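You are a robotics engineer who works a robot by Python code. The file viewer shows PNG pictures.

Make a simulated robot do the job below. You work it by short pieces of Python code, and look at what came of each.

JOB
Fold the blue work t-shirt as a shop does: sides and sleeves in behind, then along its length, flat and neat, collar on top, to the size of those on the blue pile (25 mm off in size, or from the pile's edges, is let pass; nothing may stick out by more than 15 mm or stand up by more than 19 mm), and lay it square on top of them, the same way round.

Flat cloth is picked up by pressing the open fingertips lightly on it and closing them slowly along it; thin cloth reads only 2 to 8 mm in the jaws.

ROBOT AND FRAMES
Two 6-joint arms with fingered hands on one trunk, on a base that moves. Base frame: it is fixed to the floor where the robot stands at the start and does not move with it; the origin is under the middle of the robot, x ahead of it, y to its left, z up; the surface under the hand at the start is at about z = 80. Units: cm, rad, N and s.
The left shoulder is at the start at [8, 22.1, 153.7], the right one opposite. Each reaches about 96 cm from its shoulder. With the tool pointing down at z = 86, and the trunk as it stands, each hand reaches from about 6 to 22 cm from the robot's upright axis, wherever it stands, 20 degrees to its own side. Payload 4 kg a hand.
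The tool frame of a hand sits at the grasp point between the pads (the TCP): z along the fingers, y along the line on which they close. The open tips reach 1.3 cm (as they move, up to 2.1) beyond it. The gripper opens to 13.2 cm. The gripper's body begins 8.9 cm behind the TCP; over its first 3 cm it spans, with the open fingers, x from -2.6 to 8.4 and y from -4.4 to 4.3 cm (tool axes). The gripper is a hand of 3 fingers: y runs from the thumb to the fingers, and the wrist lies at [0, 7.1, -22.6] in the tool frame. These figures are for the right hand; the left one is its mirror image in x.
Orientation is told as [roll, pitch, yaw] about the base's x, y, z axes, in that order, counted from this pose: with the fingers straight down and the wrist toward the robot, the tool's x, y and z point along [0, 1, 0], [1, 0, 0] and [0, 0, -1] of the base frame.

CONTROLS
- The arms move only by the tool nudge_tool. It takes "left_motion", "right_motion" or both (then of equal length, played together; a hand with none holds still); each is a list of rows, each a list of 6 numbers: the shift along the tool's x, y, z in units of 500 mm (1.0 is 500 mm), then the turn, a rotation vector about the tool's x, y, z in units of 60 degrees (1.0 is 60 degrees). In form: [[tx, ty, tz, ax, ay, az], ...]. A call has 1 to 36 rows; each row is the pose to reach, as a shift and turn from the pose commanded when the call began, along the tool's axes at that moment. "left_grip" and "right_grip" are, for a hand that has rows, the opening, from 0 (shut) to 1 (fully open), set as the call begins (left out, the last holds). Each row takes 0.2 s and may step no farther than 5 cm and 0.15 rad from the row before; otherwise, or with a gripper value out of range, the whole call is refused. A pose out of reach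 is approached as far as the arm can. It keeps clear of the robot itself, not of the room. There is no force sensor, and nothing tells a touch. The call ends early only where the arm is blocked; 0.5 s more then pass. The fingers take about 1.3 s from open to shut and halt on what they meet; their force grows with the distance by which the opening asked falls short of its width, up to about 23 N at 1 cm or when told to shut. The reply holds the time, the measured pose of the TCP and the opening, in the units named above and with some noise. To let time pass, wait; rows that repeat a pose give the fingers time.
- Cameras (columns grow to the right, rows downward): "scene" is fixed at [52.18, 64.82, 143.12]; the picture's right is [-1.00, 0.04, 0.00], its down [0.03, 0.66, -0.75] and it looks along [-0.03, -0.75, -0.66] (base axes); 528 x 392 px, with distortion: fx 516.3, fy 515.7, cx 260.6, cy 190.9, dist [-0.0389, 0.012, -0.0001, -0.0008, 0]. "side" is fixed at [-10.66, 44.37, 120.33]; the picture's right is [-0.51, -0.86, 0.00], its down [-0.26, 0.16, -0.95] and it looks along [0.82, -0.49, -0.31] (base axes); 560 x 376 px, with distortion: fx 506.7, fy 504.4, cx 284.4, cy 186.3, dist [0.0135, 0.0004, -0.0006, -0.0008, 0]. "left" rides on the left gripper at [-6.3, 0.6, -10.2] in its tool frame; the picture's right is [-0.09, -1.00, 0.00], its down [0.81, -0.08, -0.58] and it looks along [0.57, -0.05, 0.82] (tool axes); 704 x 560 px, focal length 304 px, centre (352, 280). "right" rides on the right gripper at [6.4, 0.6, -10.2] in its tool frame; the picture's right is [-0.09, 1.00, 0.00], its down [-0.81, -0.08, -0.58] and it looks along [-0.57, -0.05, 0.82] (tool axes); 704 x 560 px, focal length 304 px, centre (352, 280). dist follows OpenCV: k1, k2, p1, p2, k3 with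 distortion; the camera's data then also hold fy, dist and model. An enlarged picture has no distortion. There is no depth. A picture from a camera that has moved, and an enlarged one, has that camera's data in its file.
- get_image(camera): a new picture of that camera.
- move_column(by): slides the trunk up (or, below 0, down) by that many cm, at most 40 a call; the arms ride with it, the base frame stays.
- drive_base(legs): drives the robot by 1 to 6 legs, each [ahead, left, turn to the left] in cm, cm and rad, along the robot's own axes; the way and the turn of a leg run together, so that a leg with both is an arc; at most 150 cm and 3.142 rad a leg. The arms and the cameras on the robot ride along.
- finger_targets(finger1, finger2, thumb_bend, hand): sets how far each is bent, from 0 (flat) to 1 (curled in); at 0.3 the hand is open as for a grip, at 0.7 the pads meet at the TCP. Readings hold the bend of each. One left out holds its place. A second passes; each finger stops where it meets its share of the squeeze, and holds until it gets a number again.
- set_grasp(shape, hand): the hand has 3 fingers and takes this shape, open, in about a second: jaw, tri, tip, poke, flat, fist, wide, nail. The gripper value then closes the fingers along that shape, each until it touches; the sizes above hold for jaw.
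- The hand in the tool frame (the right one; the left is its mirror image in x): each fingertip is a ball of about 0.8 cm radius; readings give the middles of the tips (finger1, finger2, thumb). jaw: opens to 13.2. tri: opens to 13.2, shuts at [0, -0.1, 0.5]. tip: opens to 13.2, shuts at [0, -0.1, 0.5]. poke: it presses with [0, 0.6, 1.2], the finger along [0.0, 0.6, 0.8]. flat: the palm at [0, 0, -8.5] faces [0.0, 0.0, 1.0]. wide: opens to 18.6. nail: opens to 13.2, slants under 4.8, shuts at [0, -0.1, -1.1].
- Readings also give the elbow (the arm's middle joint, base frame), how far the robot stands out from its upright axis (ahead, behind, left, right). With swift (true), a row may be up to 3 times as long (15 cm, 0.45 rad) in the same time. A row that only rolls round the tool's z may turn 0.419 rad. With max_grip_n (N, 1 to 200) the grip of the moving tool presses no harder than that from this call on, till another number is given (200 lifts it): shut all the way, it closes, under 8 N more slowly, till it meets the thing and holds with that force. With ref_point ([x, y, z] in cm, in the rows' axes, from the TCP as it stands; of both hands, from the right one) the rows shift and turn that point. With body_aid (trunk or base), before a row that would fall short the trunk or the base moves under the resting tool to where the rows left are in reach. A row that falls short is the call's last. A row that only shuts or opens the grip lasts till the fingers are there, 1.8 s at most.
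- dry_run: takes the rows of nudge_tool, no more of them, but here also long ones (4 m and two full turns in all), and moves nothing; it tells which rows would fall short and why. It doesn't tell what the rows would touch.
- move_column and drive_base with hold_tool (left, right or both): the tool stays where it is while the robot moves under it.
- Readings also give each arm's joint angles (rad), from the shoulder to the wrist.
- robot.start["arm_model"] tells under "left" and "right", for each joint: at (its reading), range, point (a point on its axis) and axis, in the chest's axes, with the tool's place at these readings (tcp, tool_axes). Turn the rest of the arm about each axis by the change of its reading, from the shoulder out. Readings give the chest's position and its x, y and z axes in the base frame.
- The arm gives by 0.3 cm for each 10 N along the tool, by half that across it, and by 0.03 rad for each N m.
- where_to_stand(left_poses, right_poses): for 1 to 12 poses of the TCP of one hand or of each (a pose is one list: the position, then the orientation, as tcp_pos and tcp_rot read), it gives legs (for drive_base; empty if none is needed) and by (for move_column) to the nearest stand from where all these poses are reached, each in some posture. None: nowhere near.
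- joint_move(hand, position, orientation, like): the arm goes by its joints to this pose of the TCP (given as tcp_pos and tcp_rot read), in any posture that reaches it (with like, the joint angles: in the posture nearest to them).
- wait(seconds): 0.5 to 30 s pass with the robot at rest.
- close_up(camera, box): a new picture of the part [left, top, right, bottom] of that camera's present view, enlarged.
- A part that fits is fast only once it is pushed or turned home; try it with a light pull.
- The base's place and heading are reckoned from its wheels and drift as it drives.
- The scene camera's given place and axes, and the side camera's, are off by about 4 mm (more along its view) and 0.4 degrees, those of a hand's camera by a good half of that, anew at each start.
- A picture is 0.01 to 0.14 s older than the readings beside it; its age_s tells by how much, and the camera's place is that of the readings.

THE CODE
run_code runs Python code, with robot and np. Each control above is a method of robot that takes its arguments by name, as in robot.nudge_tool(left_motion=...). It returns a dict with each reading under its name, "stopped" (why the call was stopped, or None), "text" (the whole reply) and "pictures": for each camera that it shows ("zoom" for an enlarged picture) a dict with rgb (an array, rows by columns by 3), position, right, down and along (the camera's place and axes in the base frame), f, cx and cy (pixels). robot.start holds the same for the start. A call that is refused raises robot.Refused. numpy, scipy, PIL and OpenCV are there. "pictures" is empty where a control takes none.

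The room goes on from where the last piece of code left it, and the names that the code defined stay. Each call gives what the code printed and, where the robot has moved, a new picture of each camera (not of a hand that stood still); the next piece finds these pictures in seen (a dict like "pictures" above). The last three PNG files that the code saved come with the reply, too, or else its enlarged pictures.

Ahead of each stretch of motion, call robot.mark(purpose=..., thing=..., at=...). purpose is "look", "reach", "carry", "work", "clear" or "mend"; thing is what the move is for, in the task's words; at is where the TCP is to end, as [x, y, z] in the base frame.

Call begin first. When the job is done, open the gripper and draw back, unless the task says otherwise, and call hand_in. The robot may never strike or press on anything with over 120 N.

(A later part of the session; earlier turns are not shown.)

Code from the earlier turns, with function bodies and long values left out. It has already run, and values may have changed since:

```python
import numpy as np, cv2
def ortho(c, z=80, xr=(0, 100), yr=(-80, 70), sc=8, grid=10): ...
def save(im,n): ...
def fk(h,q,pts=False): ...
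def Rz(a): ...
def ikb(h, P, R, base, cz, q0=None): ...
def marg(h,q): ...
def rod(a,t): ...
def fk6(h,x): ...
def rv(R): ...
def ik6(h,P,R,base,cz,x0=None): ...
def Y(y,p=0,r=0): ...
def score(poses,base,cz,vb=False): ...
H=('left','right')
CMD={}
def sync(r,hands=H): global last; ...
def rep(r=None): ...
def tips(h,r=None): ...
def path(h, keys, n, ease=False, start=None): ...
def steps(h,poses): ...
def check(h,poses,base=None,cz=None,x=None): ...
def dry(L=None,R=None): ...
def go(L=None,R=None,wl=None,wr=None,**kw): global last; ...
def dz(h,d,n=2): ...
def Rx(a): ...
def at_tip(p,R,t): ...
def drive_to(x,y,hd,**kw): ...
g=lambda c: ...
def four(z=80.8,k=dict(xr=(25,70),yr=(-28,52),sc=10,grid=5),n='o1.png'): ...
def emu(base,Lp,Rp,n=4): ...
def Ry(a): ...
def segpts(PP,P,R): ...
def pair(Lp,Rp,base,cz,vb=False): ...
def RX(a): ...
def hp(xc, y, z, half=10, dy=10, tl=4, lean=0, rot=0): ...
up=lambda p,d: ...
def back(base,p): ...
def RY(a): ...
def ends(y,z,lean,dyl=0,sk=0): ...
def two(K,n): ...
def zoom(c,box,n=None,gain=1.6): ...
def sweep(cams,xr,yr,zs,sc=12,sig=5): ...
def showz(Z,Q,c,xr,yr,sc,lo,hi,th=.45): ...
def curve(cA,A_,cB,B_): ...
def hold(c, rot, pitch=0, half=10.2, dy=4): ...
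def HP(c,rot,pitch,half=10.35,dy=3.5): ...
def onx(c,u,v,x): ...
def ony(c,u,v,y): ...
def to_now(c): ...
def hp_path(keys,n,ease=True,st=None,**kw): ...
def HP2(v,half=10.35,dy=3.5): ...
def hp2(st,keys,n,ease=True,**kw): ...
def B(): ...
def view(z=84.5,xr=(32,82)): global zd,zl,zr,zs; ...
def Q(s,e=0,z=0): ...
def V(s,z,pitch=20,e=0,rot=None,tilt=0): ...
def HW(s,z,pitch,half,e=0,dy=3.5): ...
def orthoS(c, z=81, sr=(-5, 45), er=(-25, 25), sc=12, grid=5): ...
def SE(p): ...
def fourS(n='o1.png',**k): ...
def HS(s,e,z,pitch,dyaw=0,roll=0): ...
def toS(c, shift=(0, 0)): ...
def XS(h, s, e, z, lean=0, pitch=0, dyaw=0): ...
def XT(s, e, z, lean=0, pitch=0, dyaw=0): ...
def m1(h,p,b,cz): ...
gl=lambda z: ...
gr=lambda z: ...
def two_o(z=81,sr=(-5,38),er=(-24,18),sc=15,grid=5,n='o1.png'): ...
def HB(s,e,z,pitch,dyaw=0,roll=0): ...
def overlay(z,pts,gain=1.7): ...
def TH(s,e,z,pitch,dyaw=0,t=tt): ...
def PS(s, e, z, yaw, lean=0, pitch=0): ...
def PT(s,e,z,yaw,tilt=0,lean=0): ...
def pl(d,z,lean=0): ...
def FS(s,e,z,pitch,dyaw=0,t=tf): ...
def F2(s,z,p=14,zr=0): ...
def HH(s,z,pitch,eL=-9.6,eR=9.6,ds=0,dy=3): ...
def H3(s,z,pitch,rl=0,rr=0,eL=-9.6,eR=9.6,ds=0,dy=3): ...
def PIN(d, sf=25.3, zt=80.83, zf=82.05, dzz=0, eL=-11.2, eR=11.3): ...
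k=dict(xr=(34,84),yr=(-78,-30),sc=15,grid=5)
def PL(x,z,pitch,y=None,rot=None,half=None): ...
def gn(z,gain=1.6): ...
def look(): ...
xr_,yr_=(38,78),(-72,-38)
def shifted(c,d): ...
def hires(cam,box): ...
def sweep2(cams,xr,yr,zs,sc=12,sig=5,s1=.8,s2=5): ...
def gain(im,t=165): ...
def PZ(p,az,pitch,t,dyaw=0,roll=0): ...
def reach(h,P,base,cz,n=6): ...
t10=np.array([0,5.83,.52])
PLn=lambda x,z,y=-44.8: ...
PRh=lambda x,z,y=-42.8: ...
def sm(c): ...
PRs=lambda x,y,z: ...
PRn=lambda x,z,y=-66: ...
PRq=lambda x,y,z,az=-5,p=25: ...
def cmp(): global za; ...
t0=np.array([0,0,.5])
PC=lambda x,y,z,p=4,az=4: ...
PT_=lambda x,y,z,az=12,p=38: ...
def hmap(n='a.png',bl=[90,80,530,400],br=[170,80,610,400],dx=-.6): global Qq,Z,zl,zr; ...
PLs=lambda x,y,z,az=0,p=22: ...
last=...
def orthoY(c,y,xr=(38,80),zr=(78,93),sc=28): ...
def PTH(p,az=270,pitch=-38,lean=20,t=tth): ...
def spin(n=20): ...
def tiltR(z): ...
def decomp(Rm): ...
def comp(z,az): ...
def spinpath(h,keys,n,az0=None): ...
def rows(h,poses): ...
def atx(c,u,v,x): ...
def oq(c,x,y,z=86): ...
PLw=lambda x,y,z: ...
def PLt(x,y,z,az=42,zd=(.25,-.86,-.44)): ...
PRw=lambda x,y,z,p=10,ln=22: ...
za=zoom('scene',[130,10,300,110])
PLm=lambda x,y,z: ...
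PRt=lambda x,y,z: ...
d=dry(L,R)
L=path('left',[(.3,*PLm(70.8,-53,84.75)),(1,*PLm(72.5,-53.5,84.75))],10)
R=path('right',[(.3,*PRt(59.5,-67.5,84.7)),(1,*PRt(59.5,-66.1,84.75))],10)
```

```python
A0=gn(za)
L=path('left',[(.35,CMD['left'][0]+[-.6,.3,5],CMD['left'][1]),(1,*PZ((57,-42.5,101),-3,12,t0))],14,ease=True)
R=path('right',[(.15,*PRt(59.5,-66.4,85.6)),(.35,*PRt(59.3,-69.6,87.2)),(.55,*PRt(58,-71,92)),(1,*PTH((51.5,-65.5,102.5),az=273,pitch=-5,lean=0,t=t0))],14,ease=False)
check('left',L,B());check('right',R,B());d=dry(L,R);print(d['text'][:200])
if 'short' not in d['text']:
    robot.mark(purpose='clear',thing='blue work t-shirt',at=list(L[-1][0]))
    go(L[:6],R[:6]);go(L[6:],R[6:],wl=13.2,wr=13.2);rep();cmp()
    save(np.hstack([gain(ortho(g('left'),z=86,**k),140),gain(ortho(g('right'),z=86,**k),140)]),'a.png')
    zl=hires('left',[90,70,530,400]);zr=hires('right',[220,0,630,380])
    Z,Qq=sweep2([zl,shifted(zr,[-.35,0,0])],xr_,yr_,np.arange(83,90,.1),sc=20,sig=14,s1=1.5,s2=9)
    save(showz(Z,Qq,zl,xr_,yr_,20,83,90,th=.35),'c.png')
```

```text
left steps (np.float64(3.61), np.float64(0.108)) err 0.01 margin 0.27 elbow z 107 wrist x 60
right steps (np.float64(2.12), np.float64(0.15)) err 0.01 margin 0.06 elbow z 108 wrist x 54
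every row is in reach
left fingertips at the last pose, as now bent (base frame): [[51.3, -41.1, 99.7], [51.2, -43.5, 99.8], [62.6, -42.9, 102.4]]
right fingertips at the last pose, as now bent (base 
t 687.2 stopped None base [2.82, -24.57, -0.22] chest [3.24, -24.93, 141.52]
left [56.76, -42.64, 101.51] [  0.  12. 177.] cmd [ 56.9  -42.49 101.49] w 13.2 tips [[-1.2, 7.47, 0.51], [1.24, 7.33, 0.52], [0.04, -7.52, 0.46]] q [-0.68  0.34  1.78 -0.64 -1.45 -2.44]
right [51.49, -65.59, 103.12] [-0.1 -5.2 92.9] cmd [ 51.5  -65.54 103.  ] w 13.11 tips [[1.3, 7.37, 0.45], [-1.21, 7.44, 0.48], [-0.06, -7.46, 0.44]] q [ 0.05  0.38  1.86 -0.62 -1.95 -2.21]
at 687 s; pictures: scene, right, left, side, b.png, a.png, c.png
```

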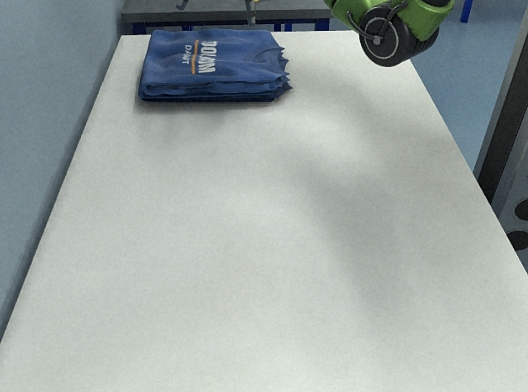

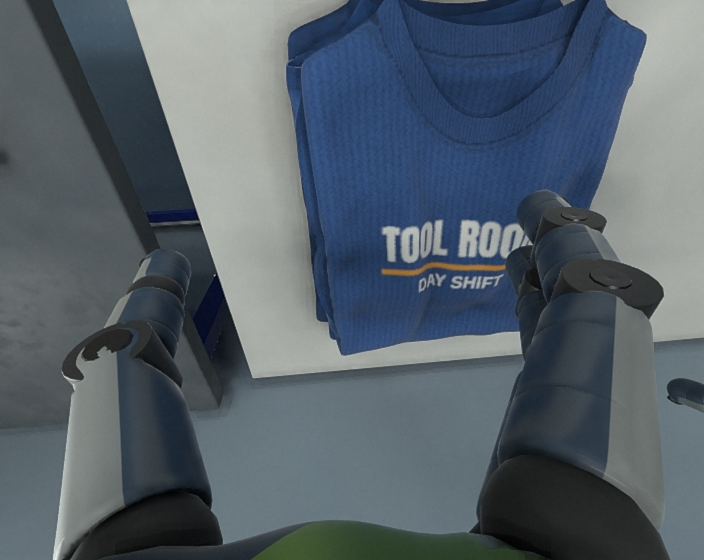

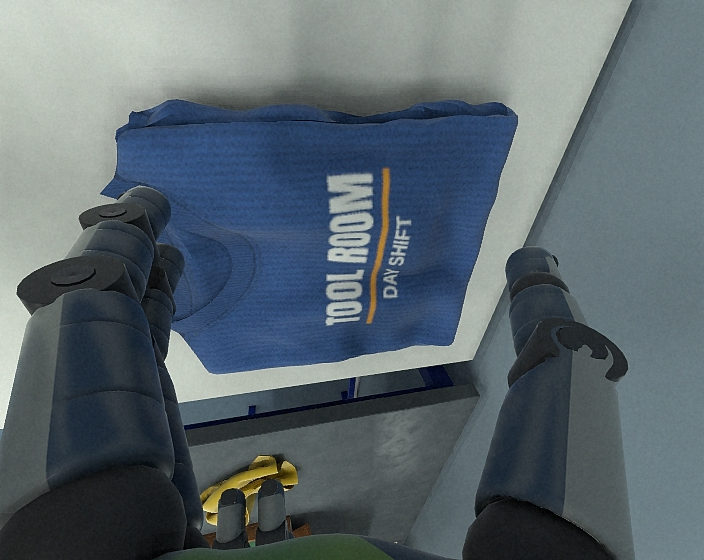

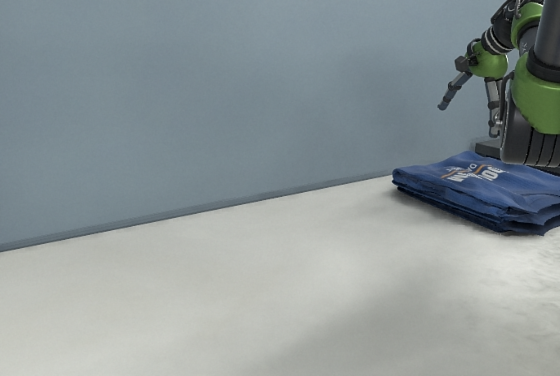

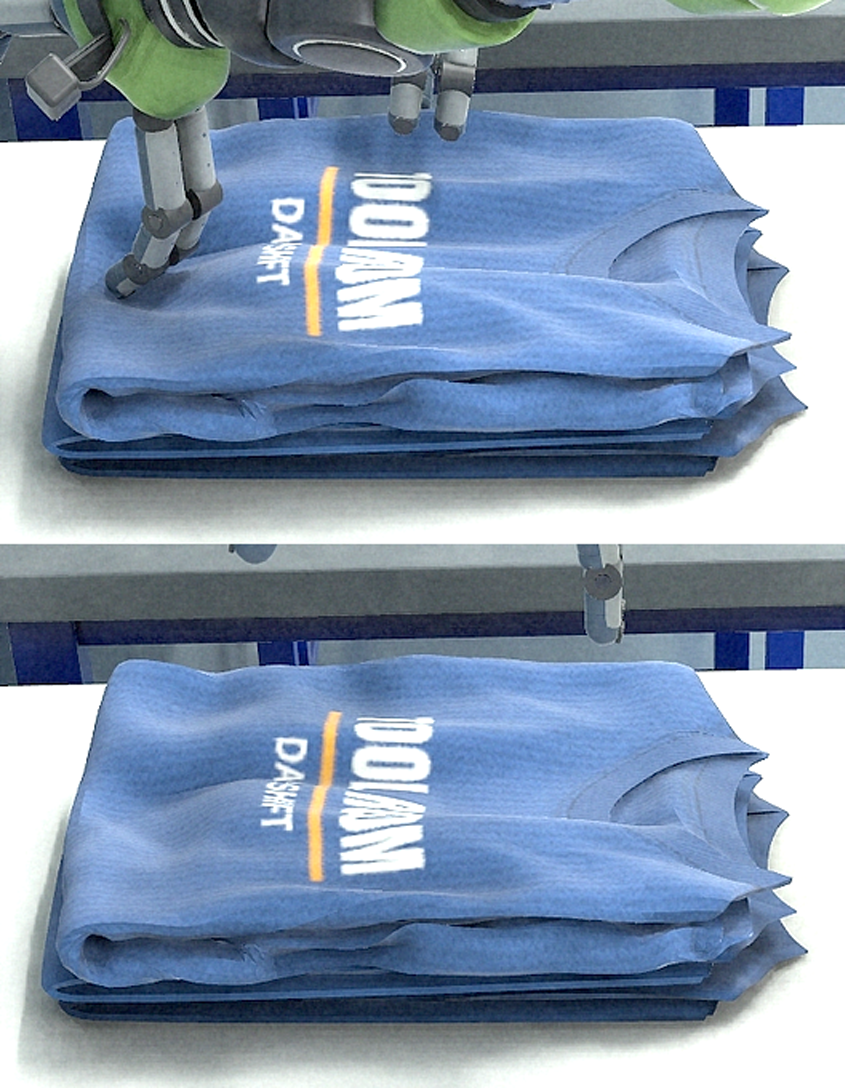

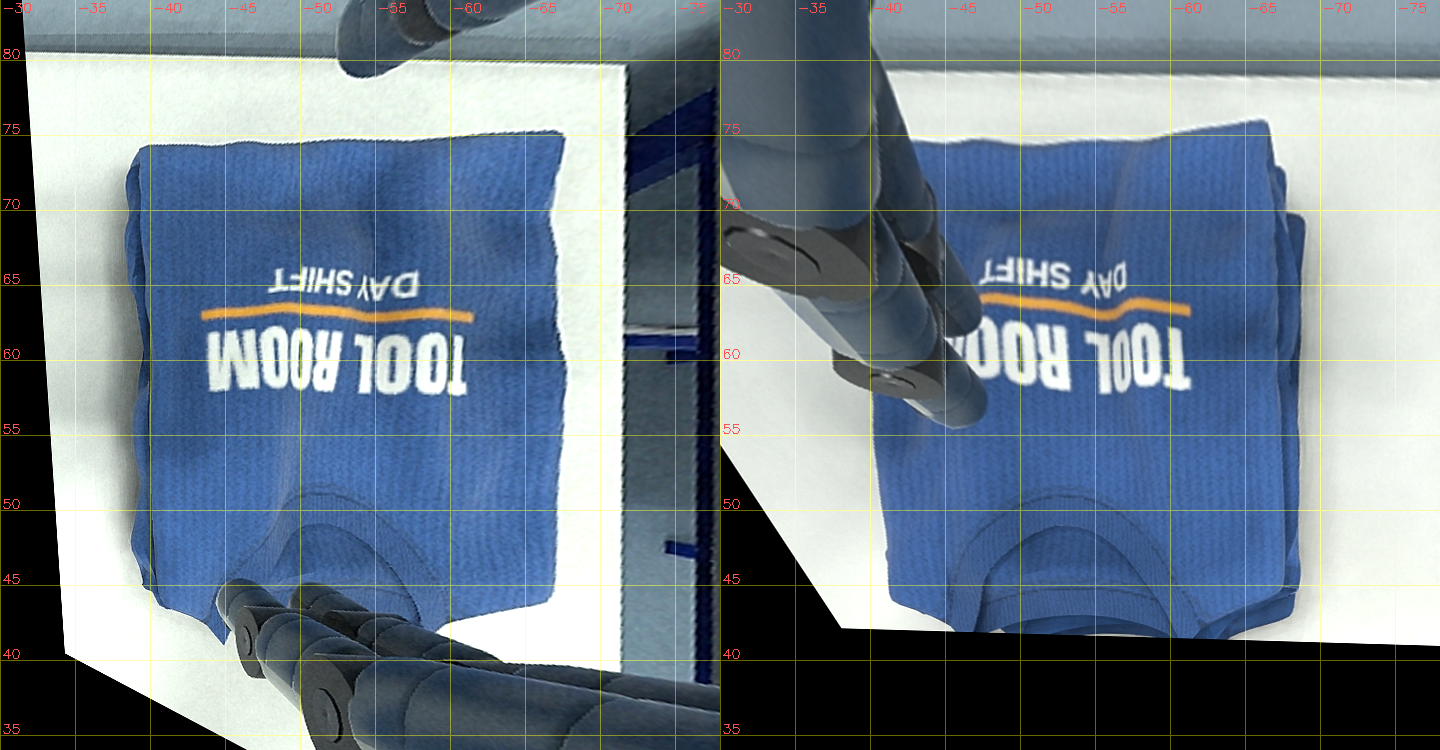

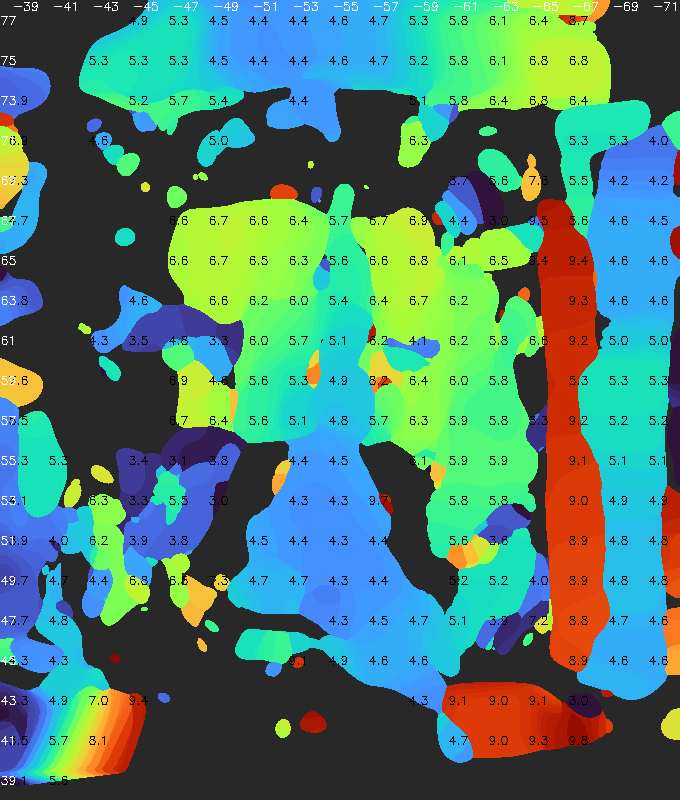

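```python
print(last.keys() if hasattr(last,'keys') else last)
print(CMD)
a=robot.get_image(camera='scene'); b=robot.get_image(camera='side')
from PIL import Image
Image.fromarray(a['pictures']['scene']['rgb']).resize((1056,784),Image.LANCZOS).save('s1.png')
Image.fromarray(b['pictures']['side']['rgb']).resize((1120,752),Image.LANCZOS).save('s2.png')
print(a['text'])
```

```text
dict_keys(['stopped', 'text', 't', 'left_tcp_pos', 'left_tcp_rot', 'left_grip_width', 'left_shape', 'left_bend', 'left_fingertips', 'left_joint angles', 'left_elbow', 'right_tcp_pos', 'right_tcp_rot', 'right_grip_width', 'right_shape', 'right_bend', 'right_fingertips', 'right_joint angles', 'right_elbow', "left joints allow a turn about the tool's z of", "right joints allow a turn about the tool's z of", 'trunk travel left (down, up)', 'robot x, y, heading', 'stands out', 'chest position', 'chest axes', 'pictures'])
{'left': (array([ 56.9 , -42.49, 101.49]), array([[-0.05, -0.98,  0.21],
       [-1.  ,  0.05, -0.01],
       [ 0.  , -0.21, -0.98]])), 'right': (array([ 51.5 , -65.54, 103.  ]), array([[-1.  , -0.05, -0.  ],
       [-0.05,  0.99,  0.09],
       [ 0.  ,  0.09, -1.  ]]))}
taken
at 687 s; pictures: s1.png, s2.png
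```

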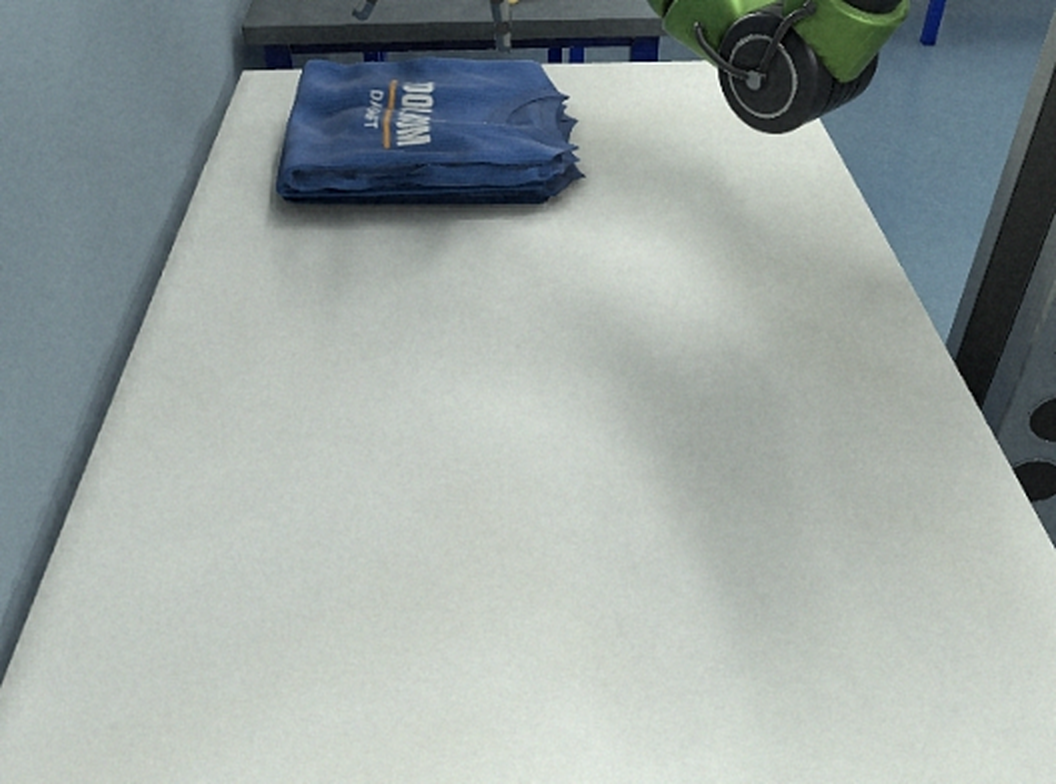

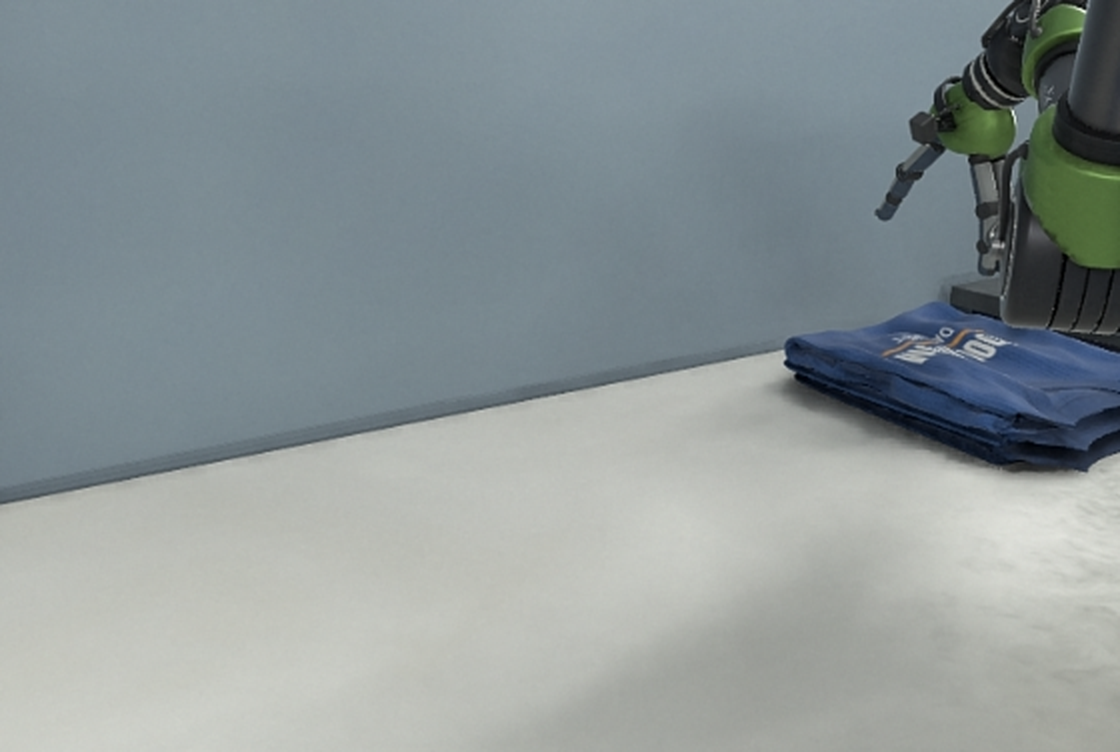

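```python
print(last['trunk travel left (down, up)'])
robot.mark(purpose='clear',thing='folded blue work t-shirt on the blue pile',at=[56.9,-42.5,113.5])
last=robot.move_column(by=12)
for h in H: CMD[h]=(CMD[h][0]+np.array([0,0,12.]),CMD[h][1])
rep()
look()
```

```text
[-66.8, 17.2]
t 689.4 stopped None base [2.82, -24.57, -0.22] chest [3.29, -24.98, 153.55]
left [56.8, -42.67, 113.42] [ -0.1  12.  177. ] cmd [ 56.9  -42.49 113.49] w 13.2 tips [[-1.2, 7.47, 0.51], [1.24, 7.33, 0.52], [0.04, -7.52, 0.46]] q [-0.68  0.34  1.78 -0.64 -1.45 -2.44]
right [51.51, -65.61, 114.98] [ 0.  -5.3 93. ] cmd [ 51.5  -65.54 115.  ] w 13.11 tips [[1.3, 7.37, 0.45], [-1.21, 7.44, 0.48], [-0.06, -7.46, 0.44]] q [ 0.05  0.38  1.86 -0.62 -1.94 -2.21]
at 689 s; pictures: scene, right, left, side, a.png
```

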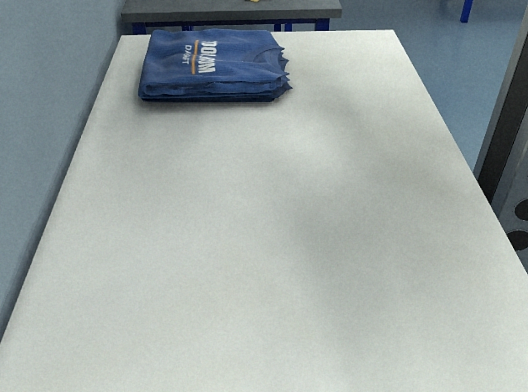

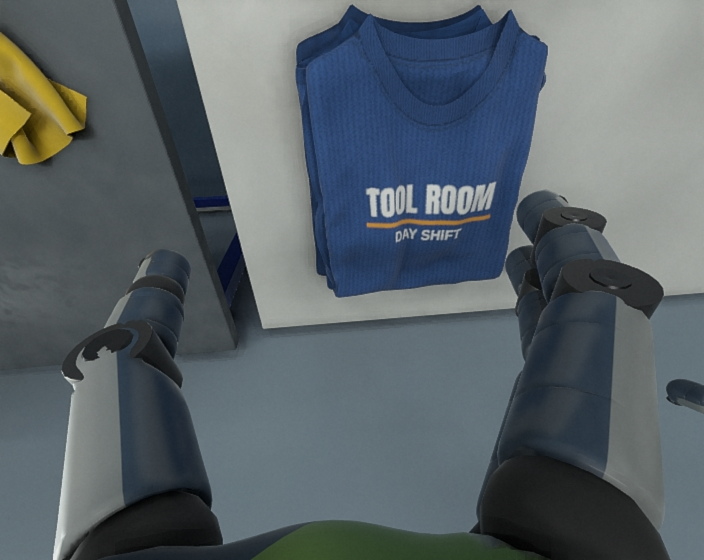

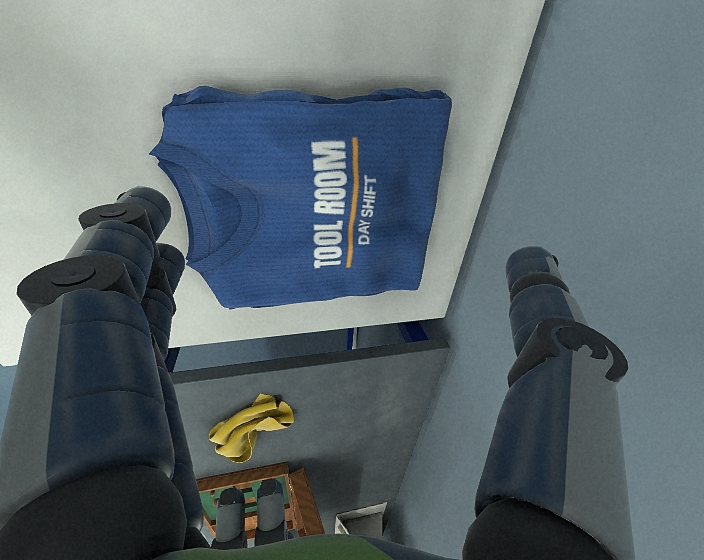

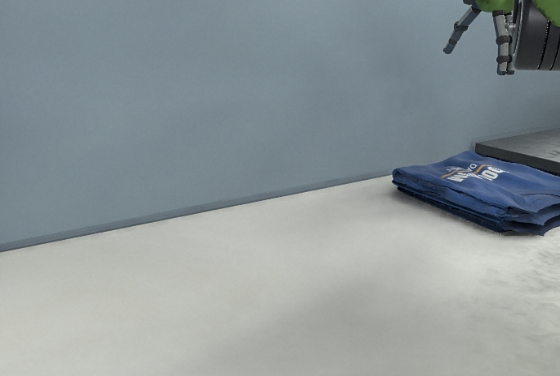

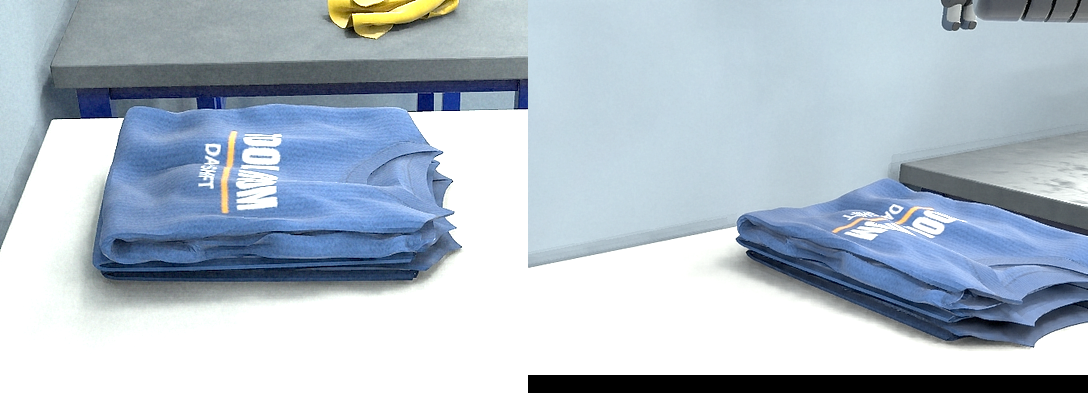

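Request:
hand_in()

```text
Handed in.
```

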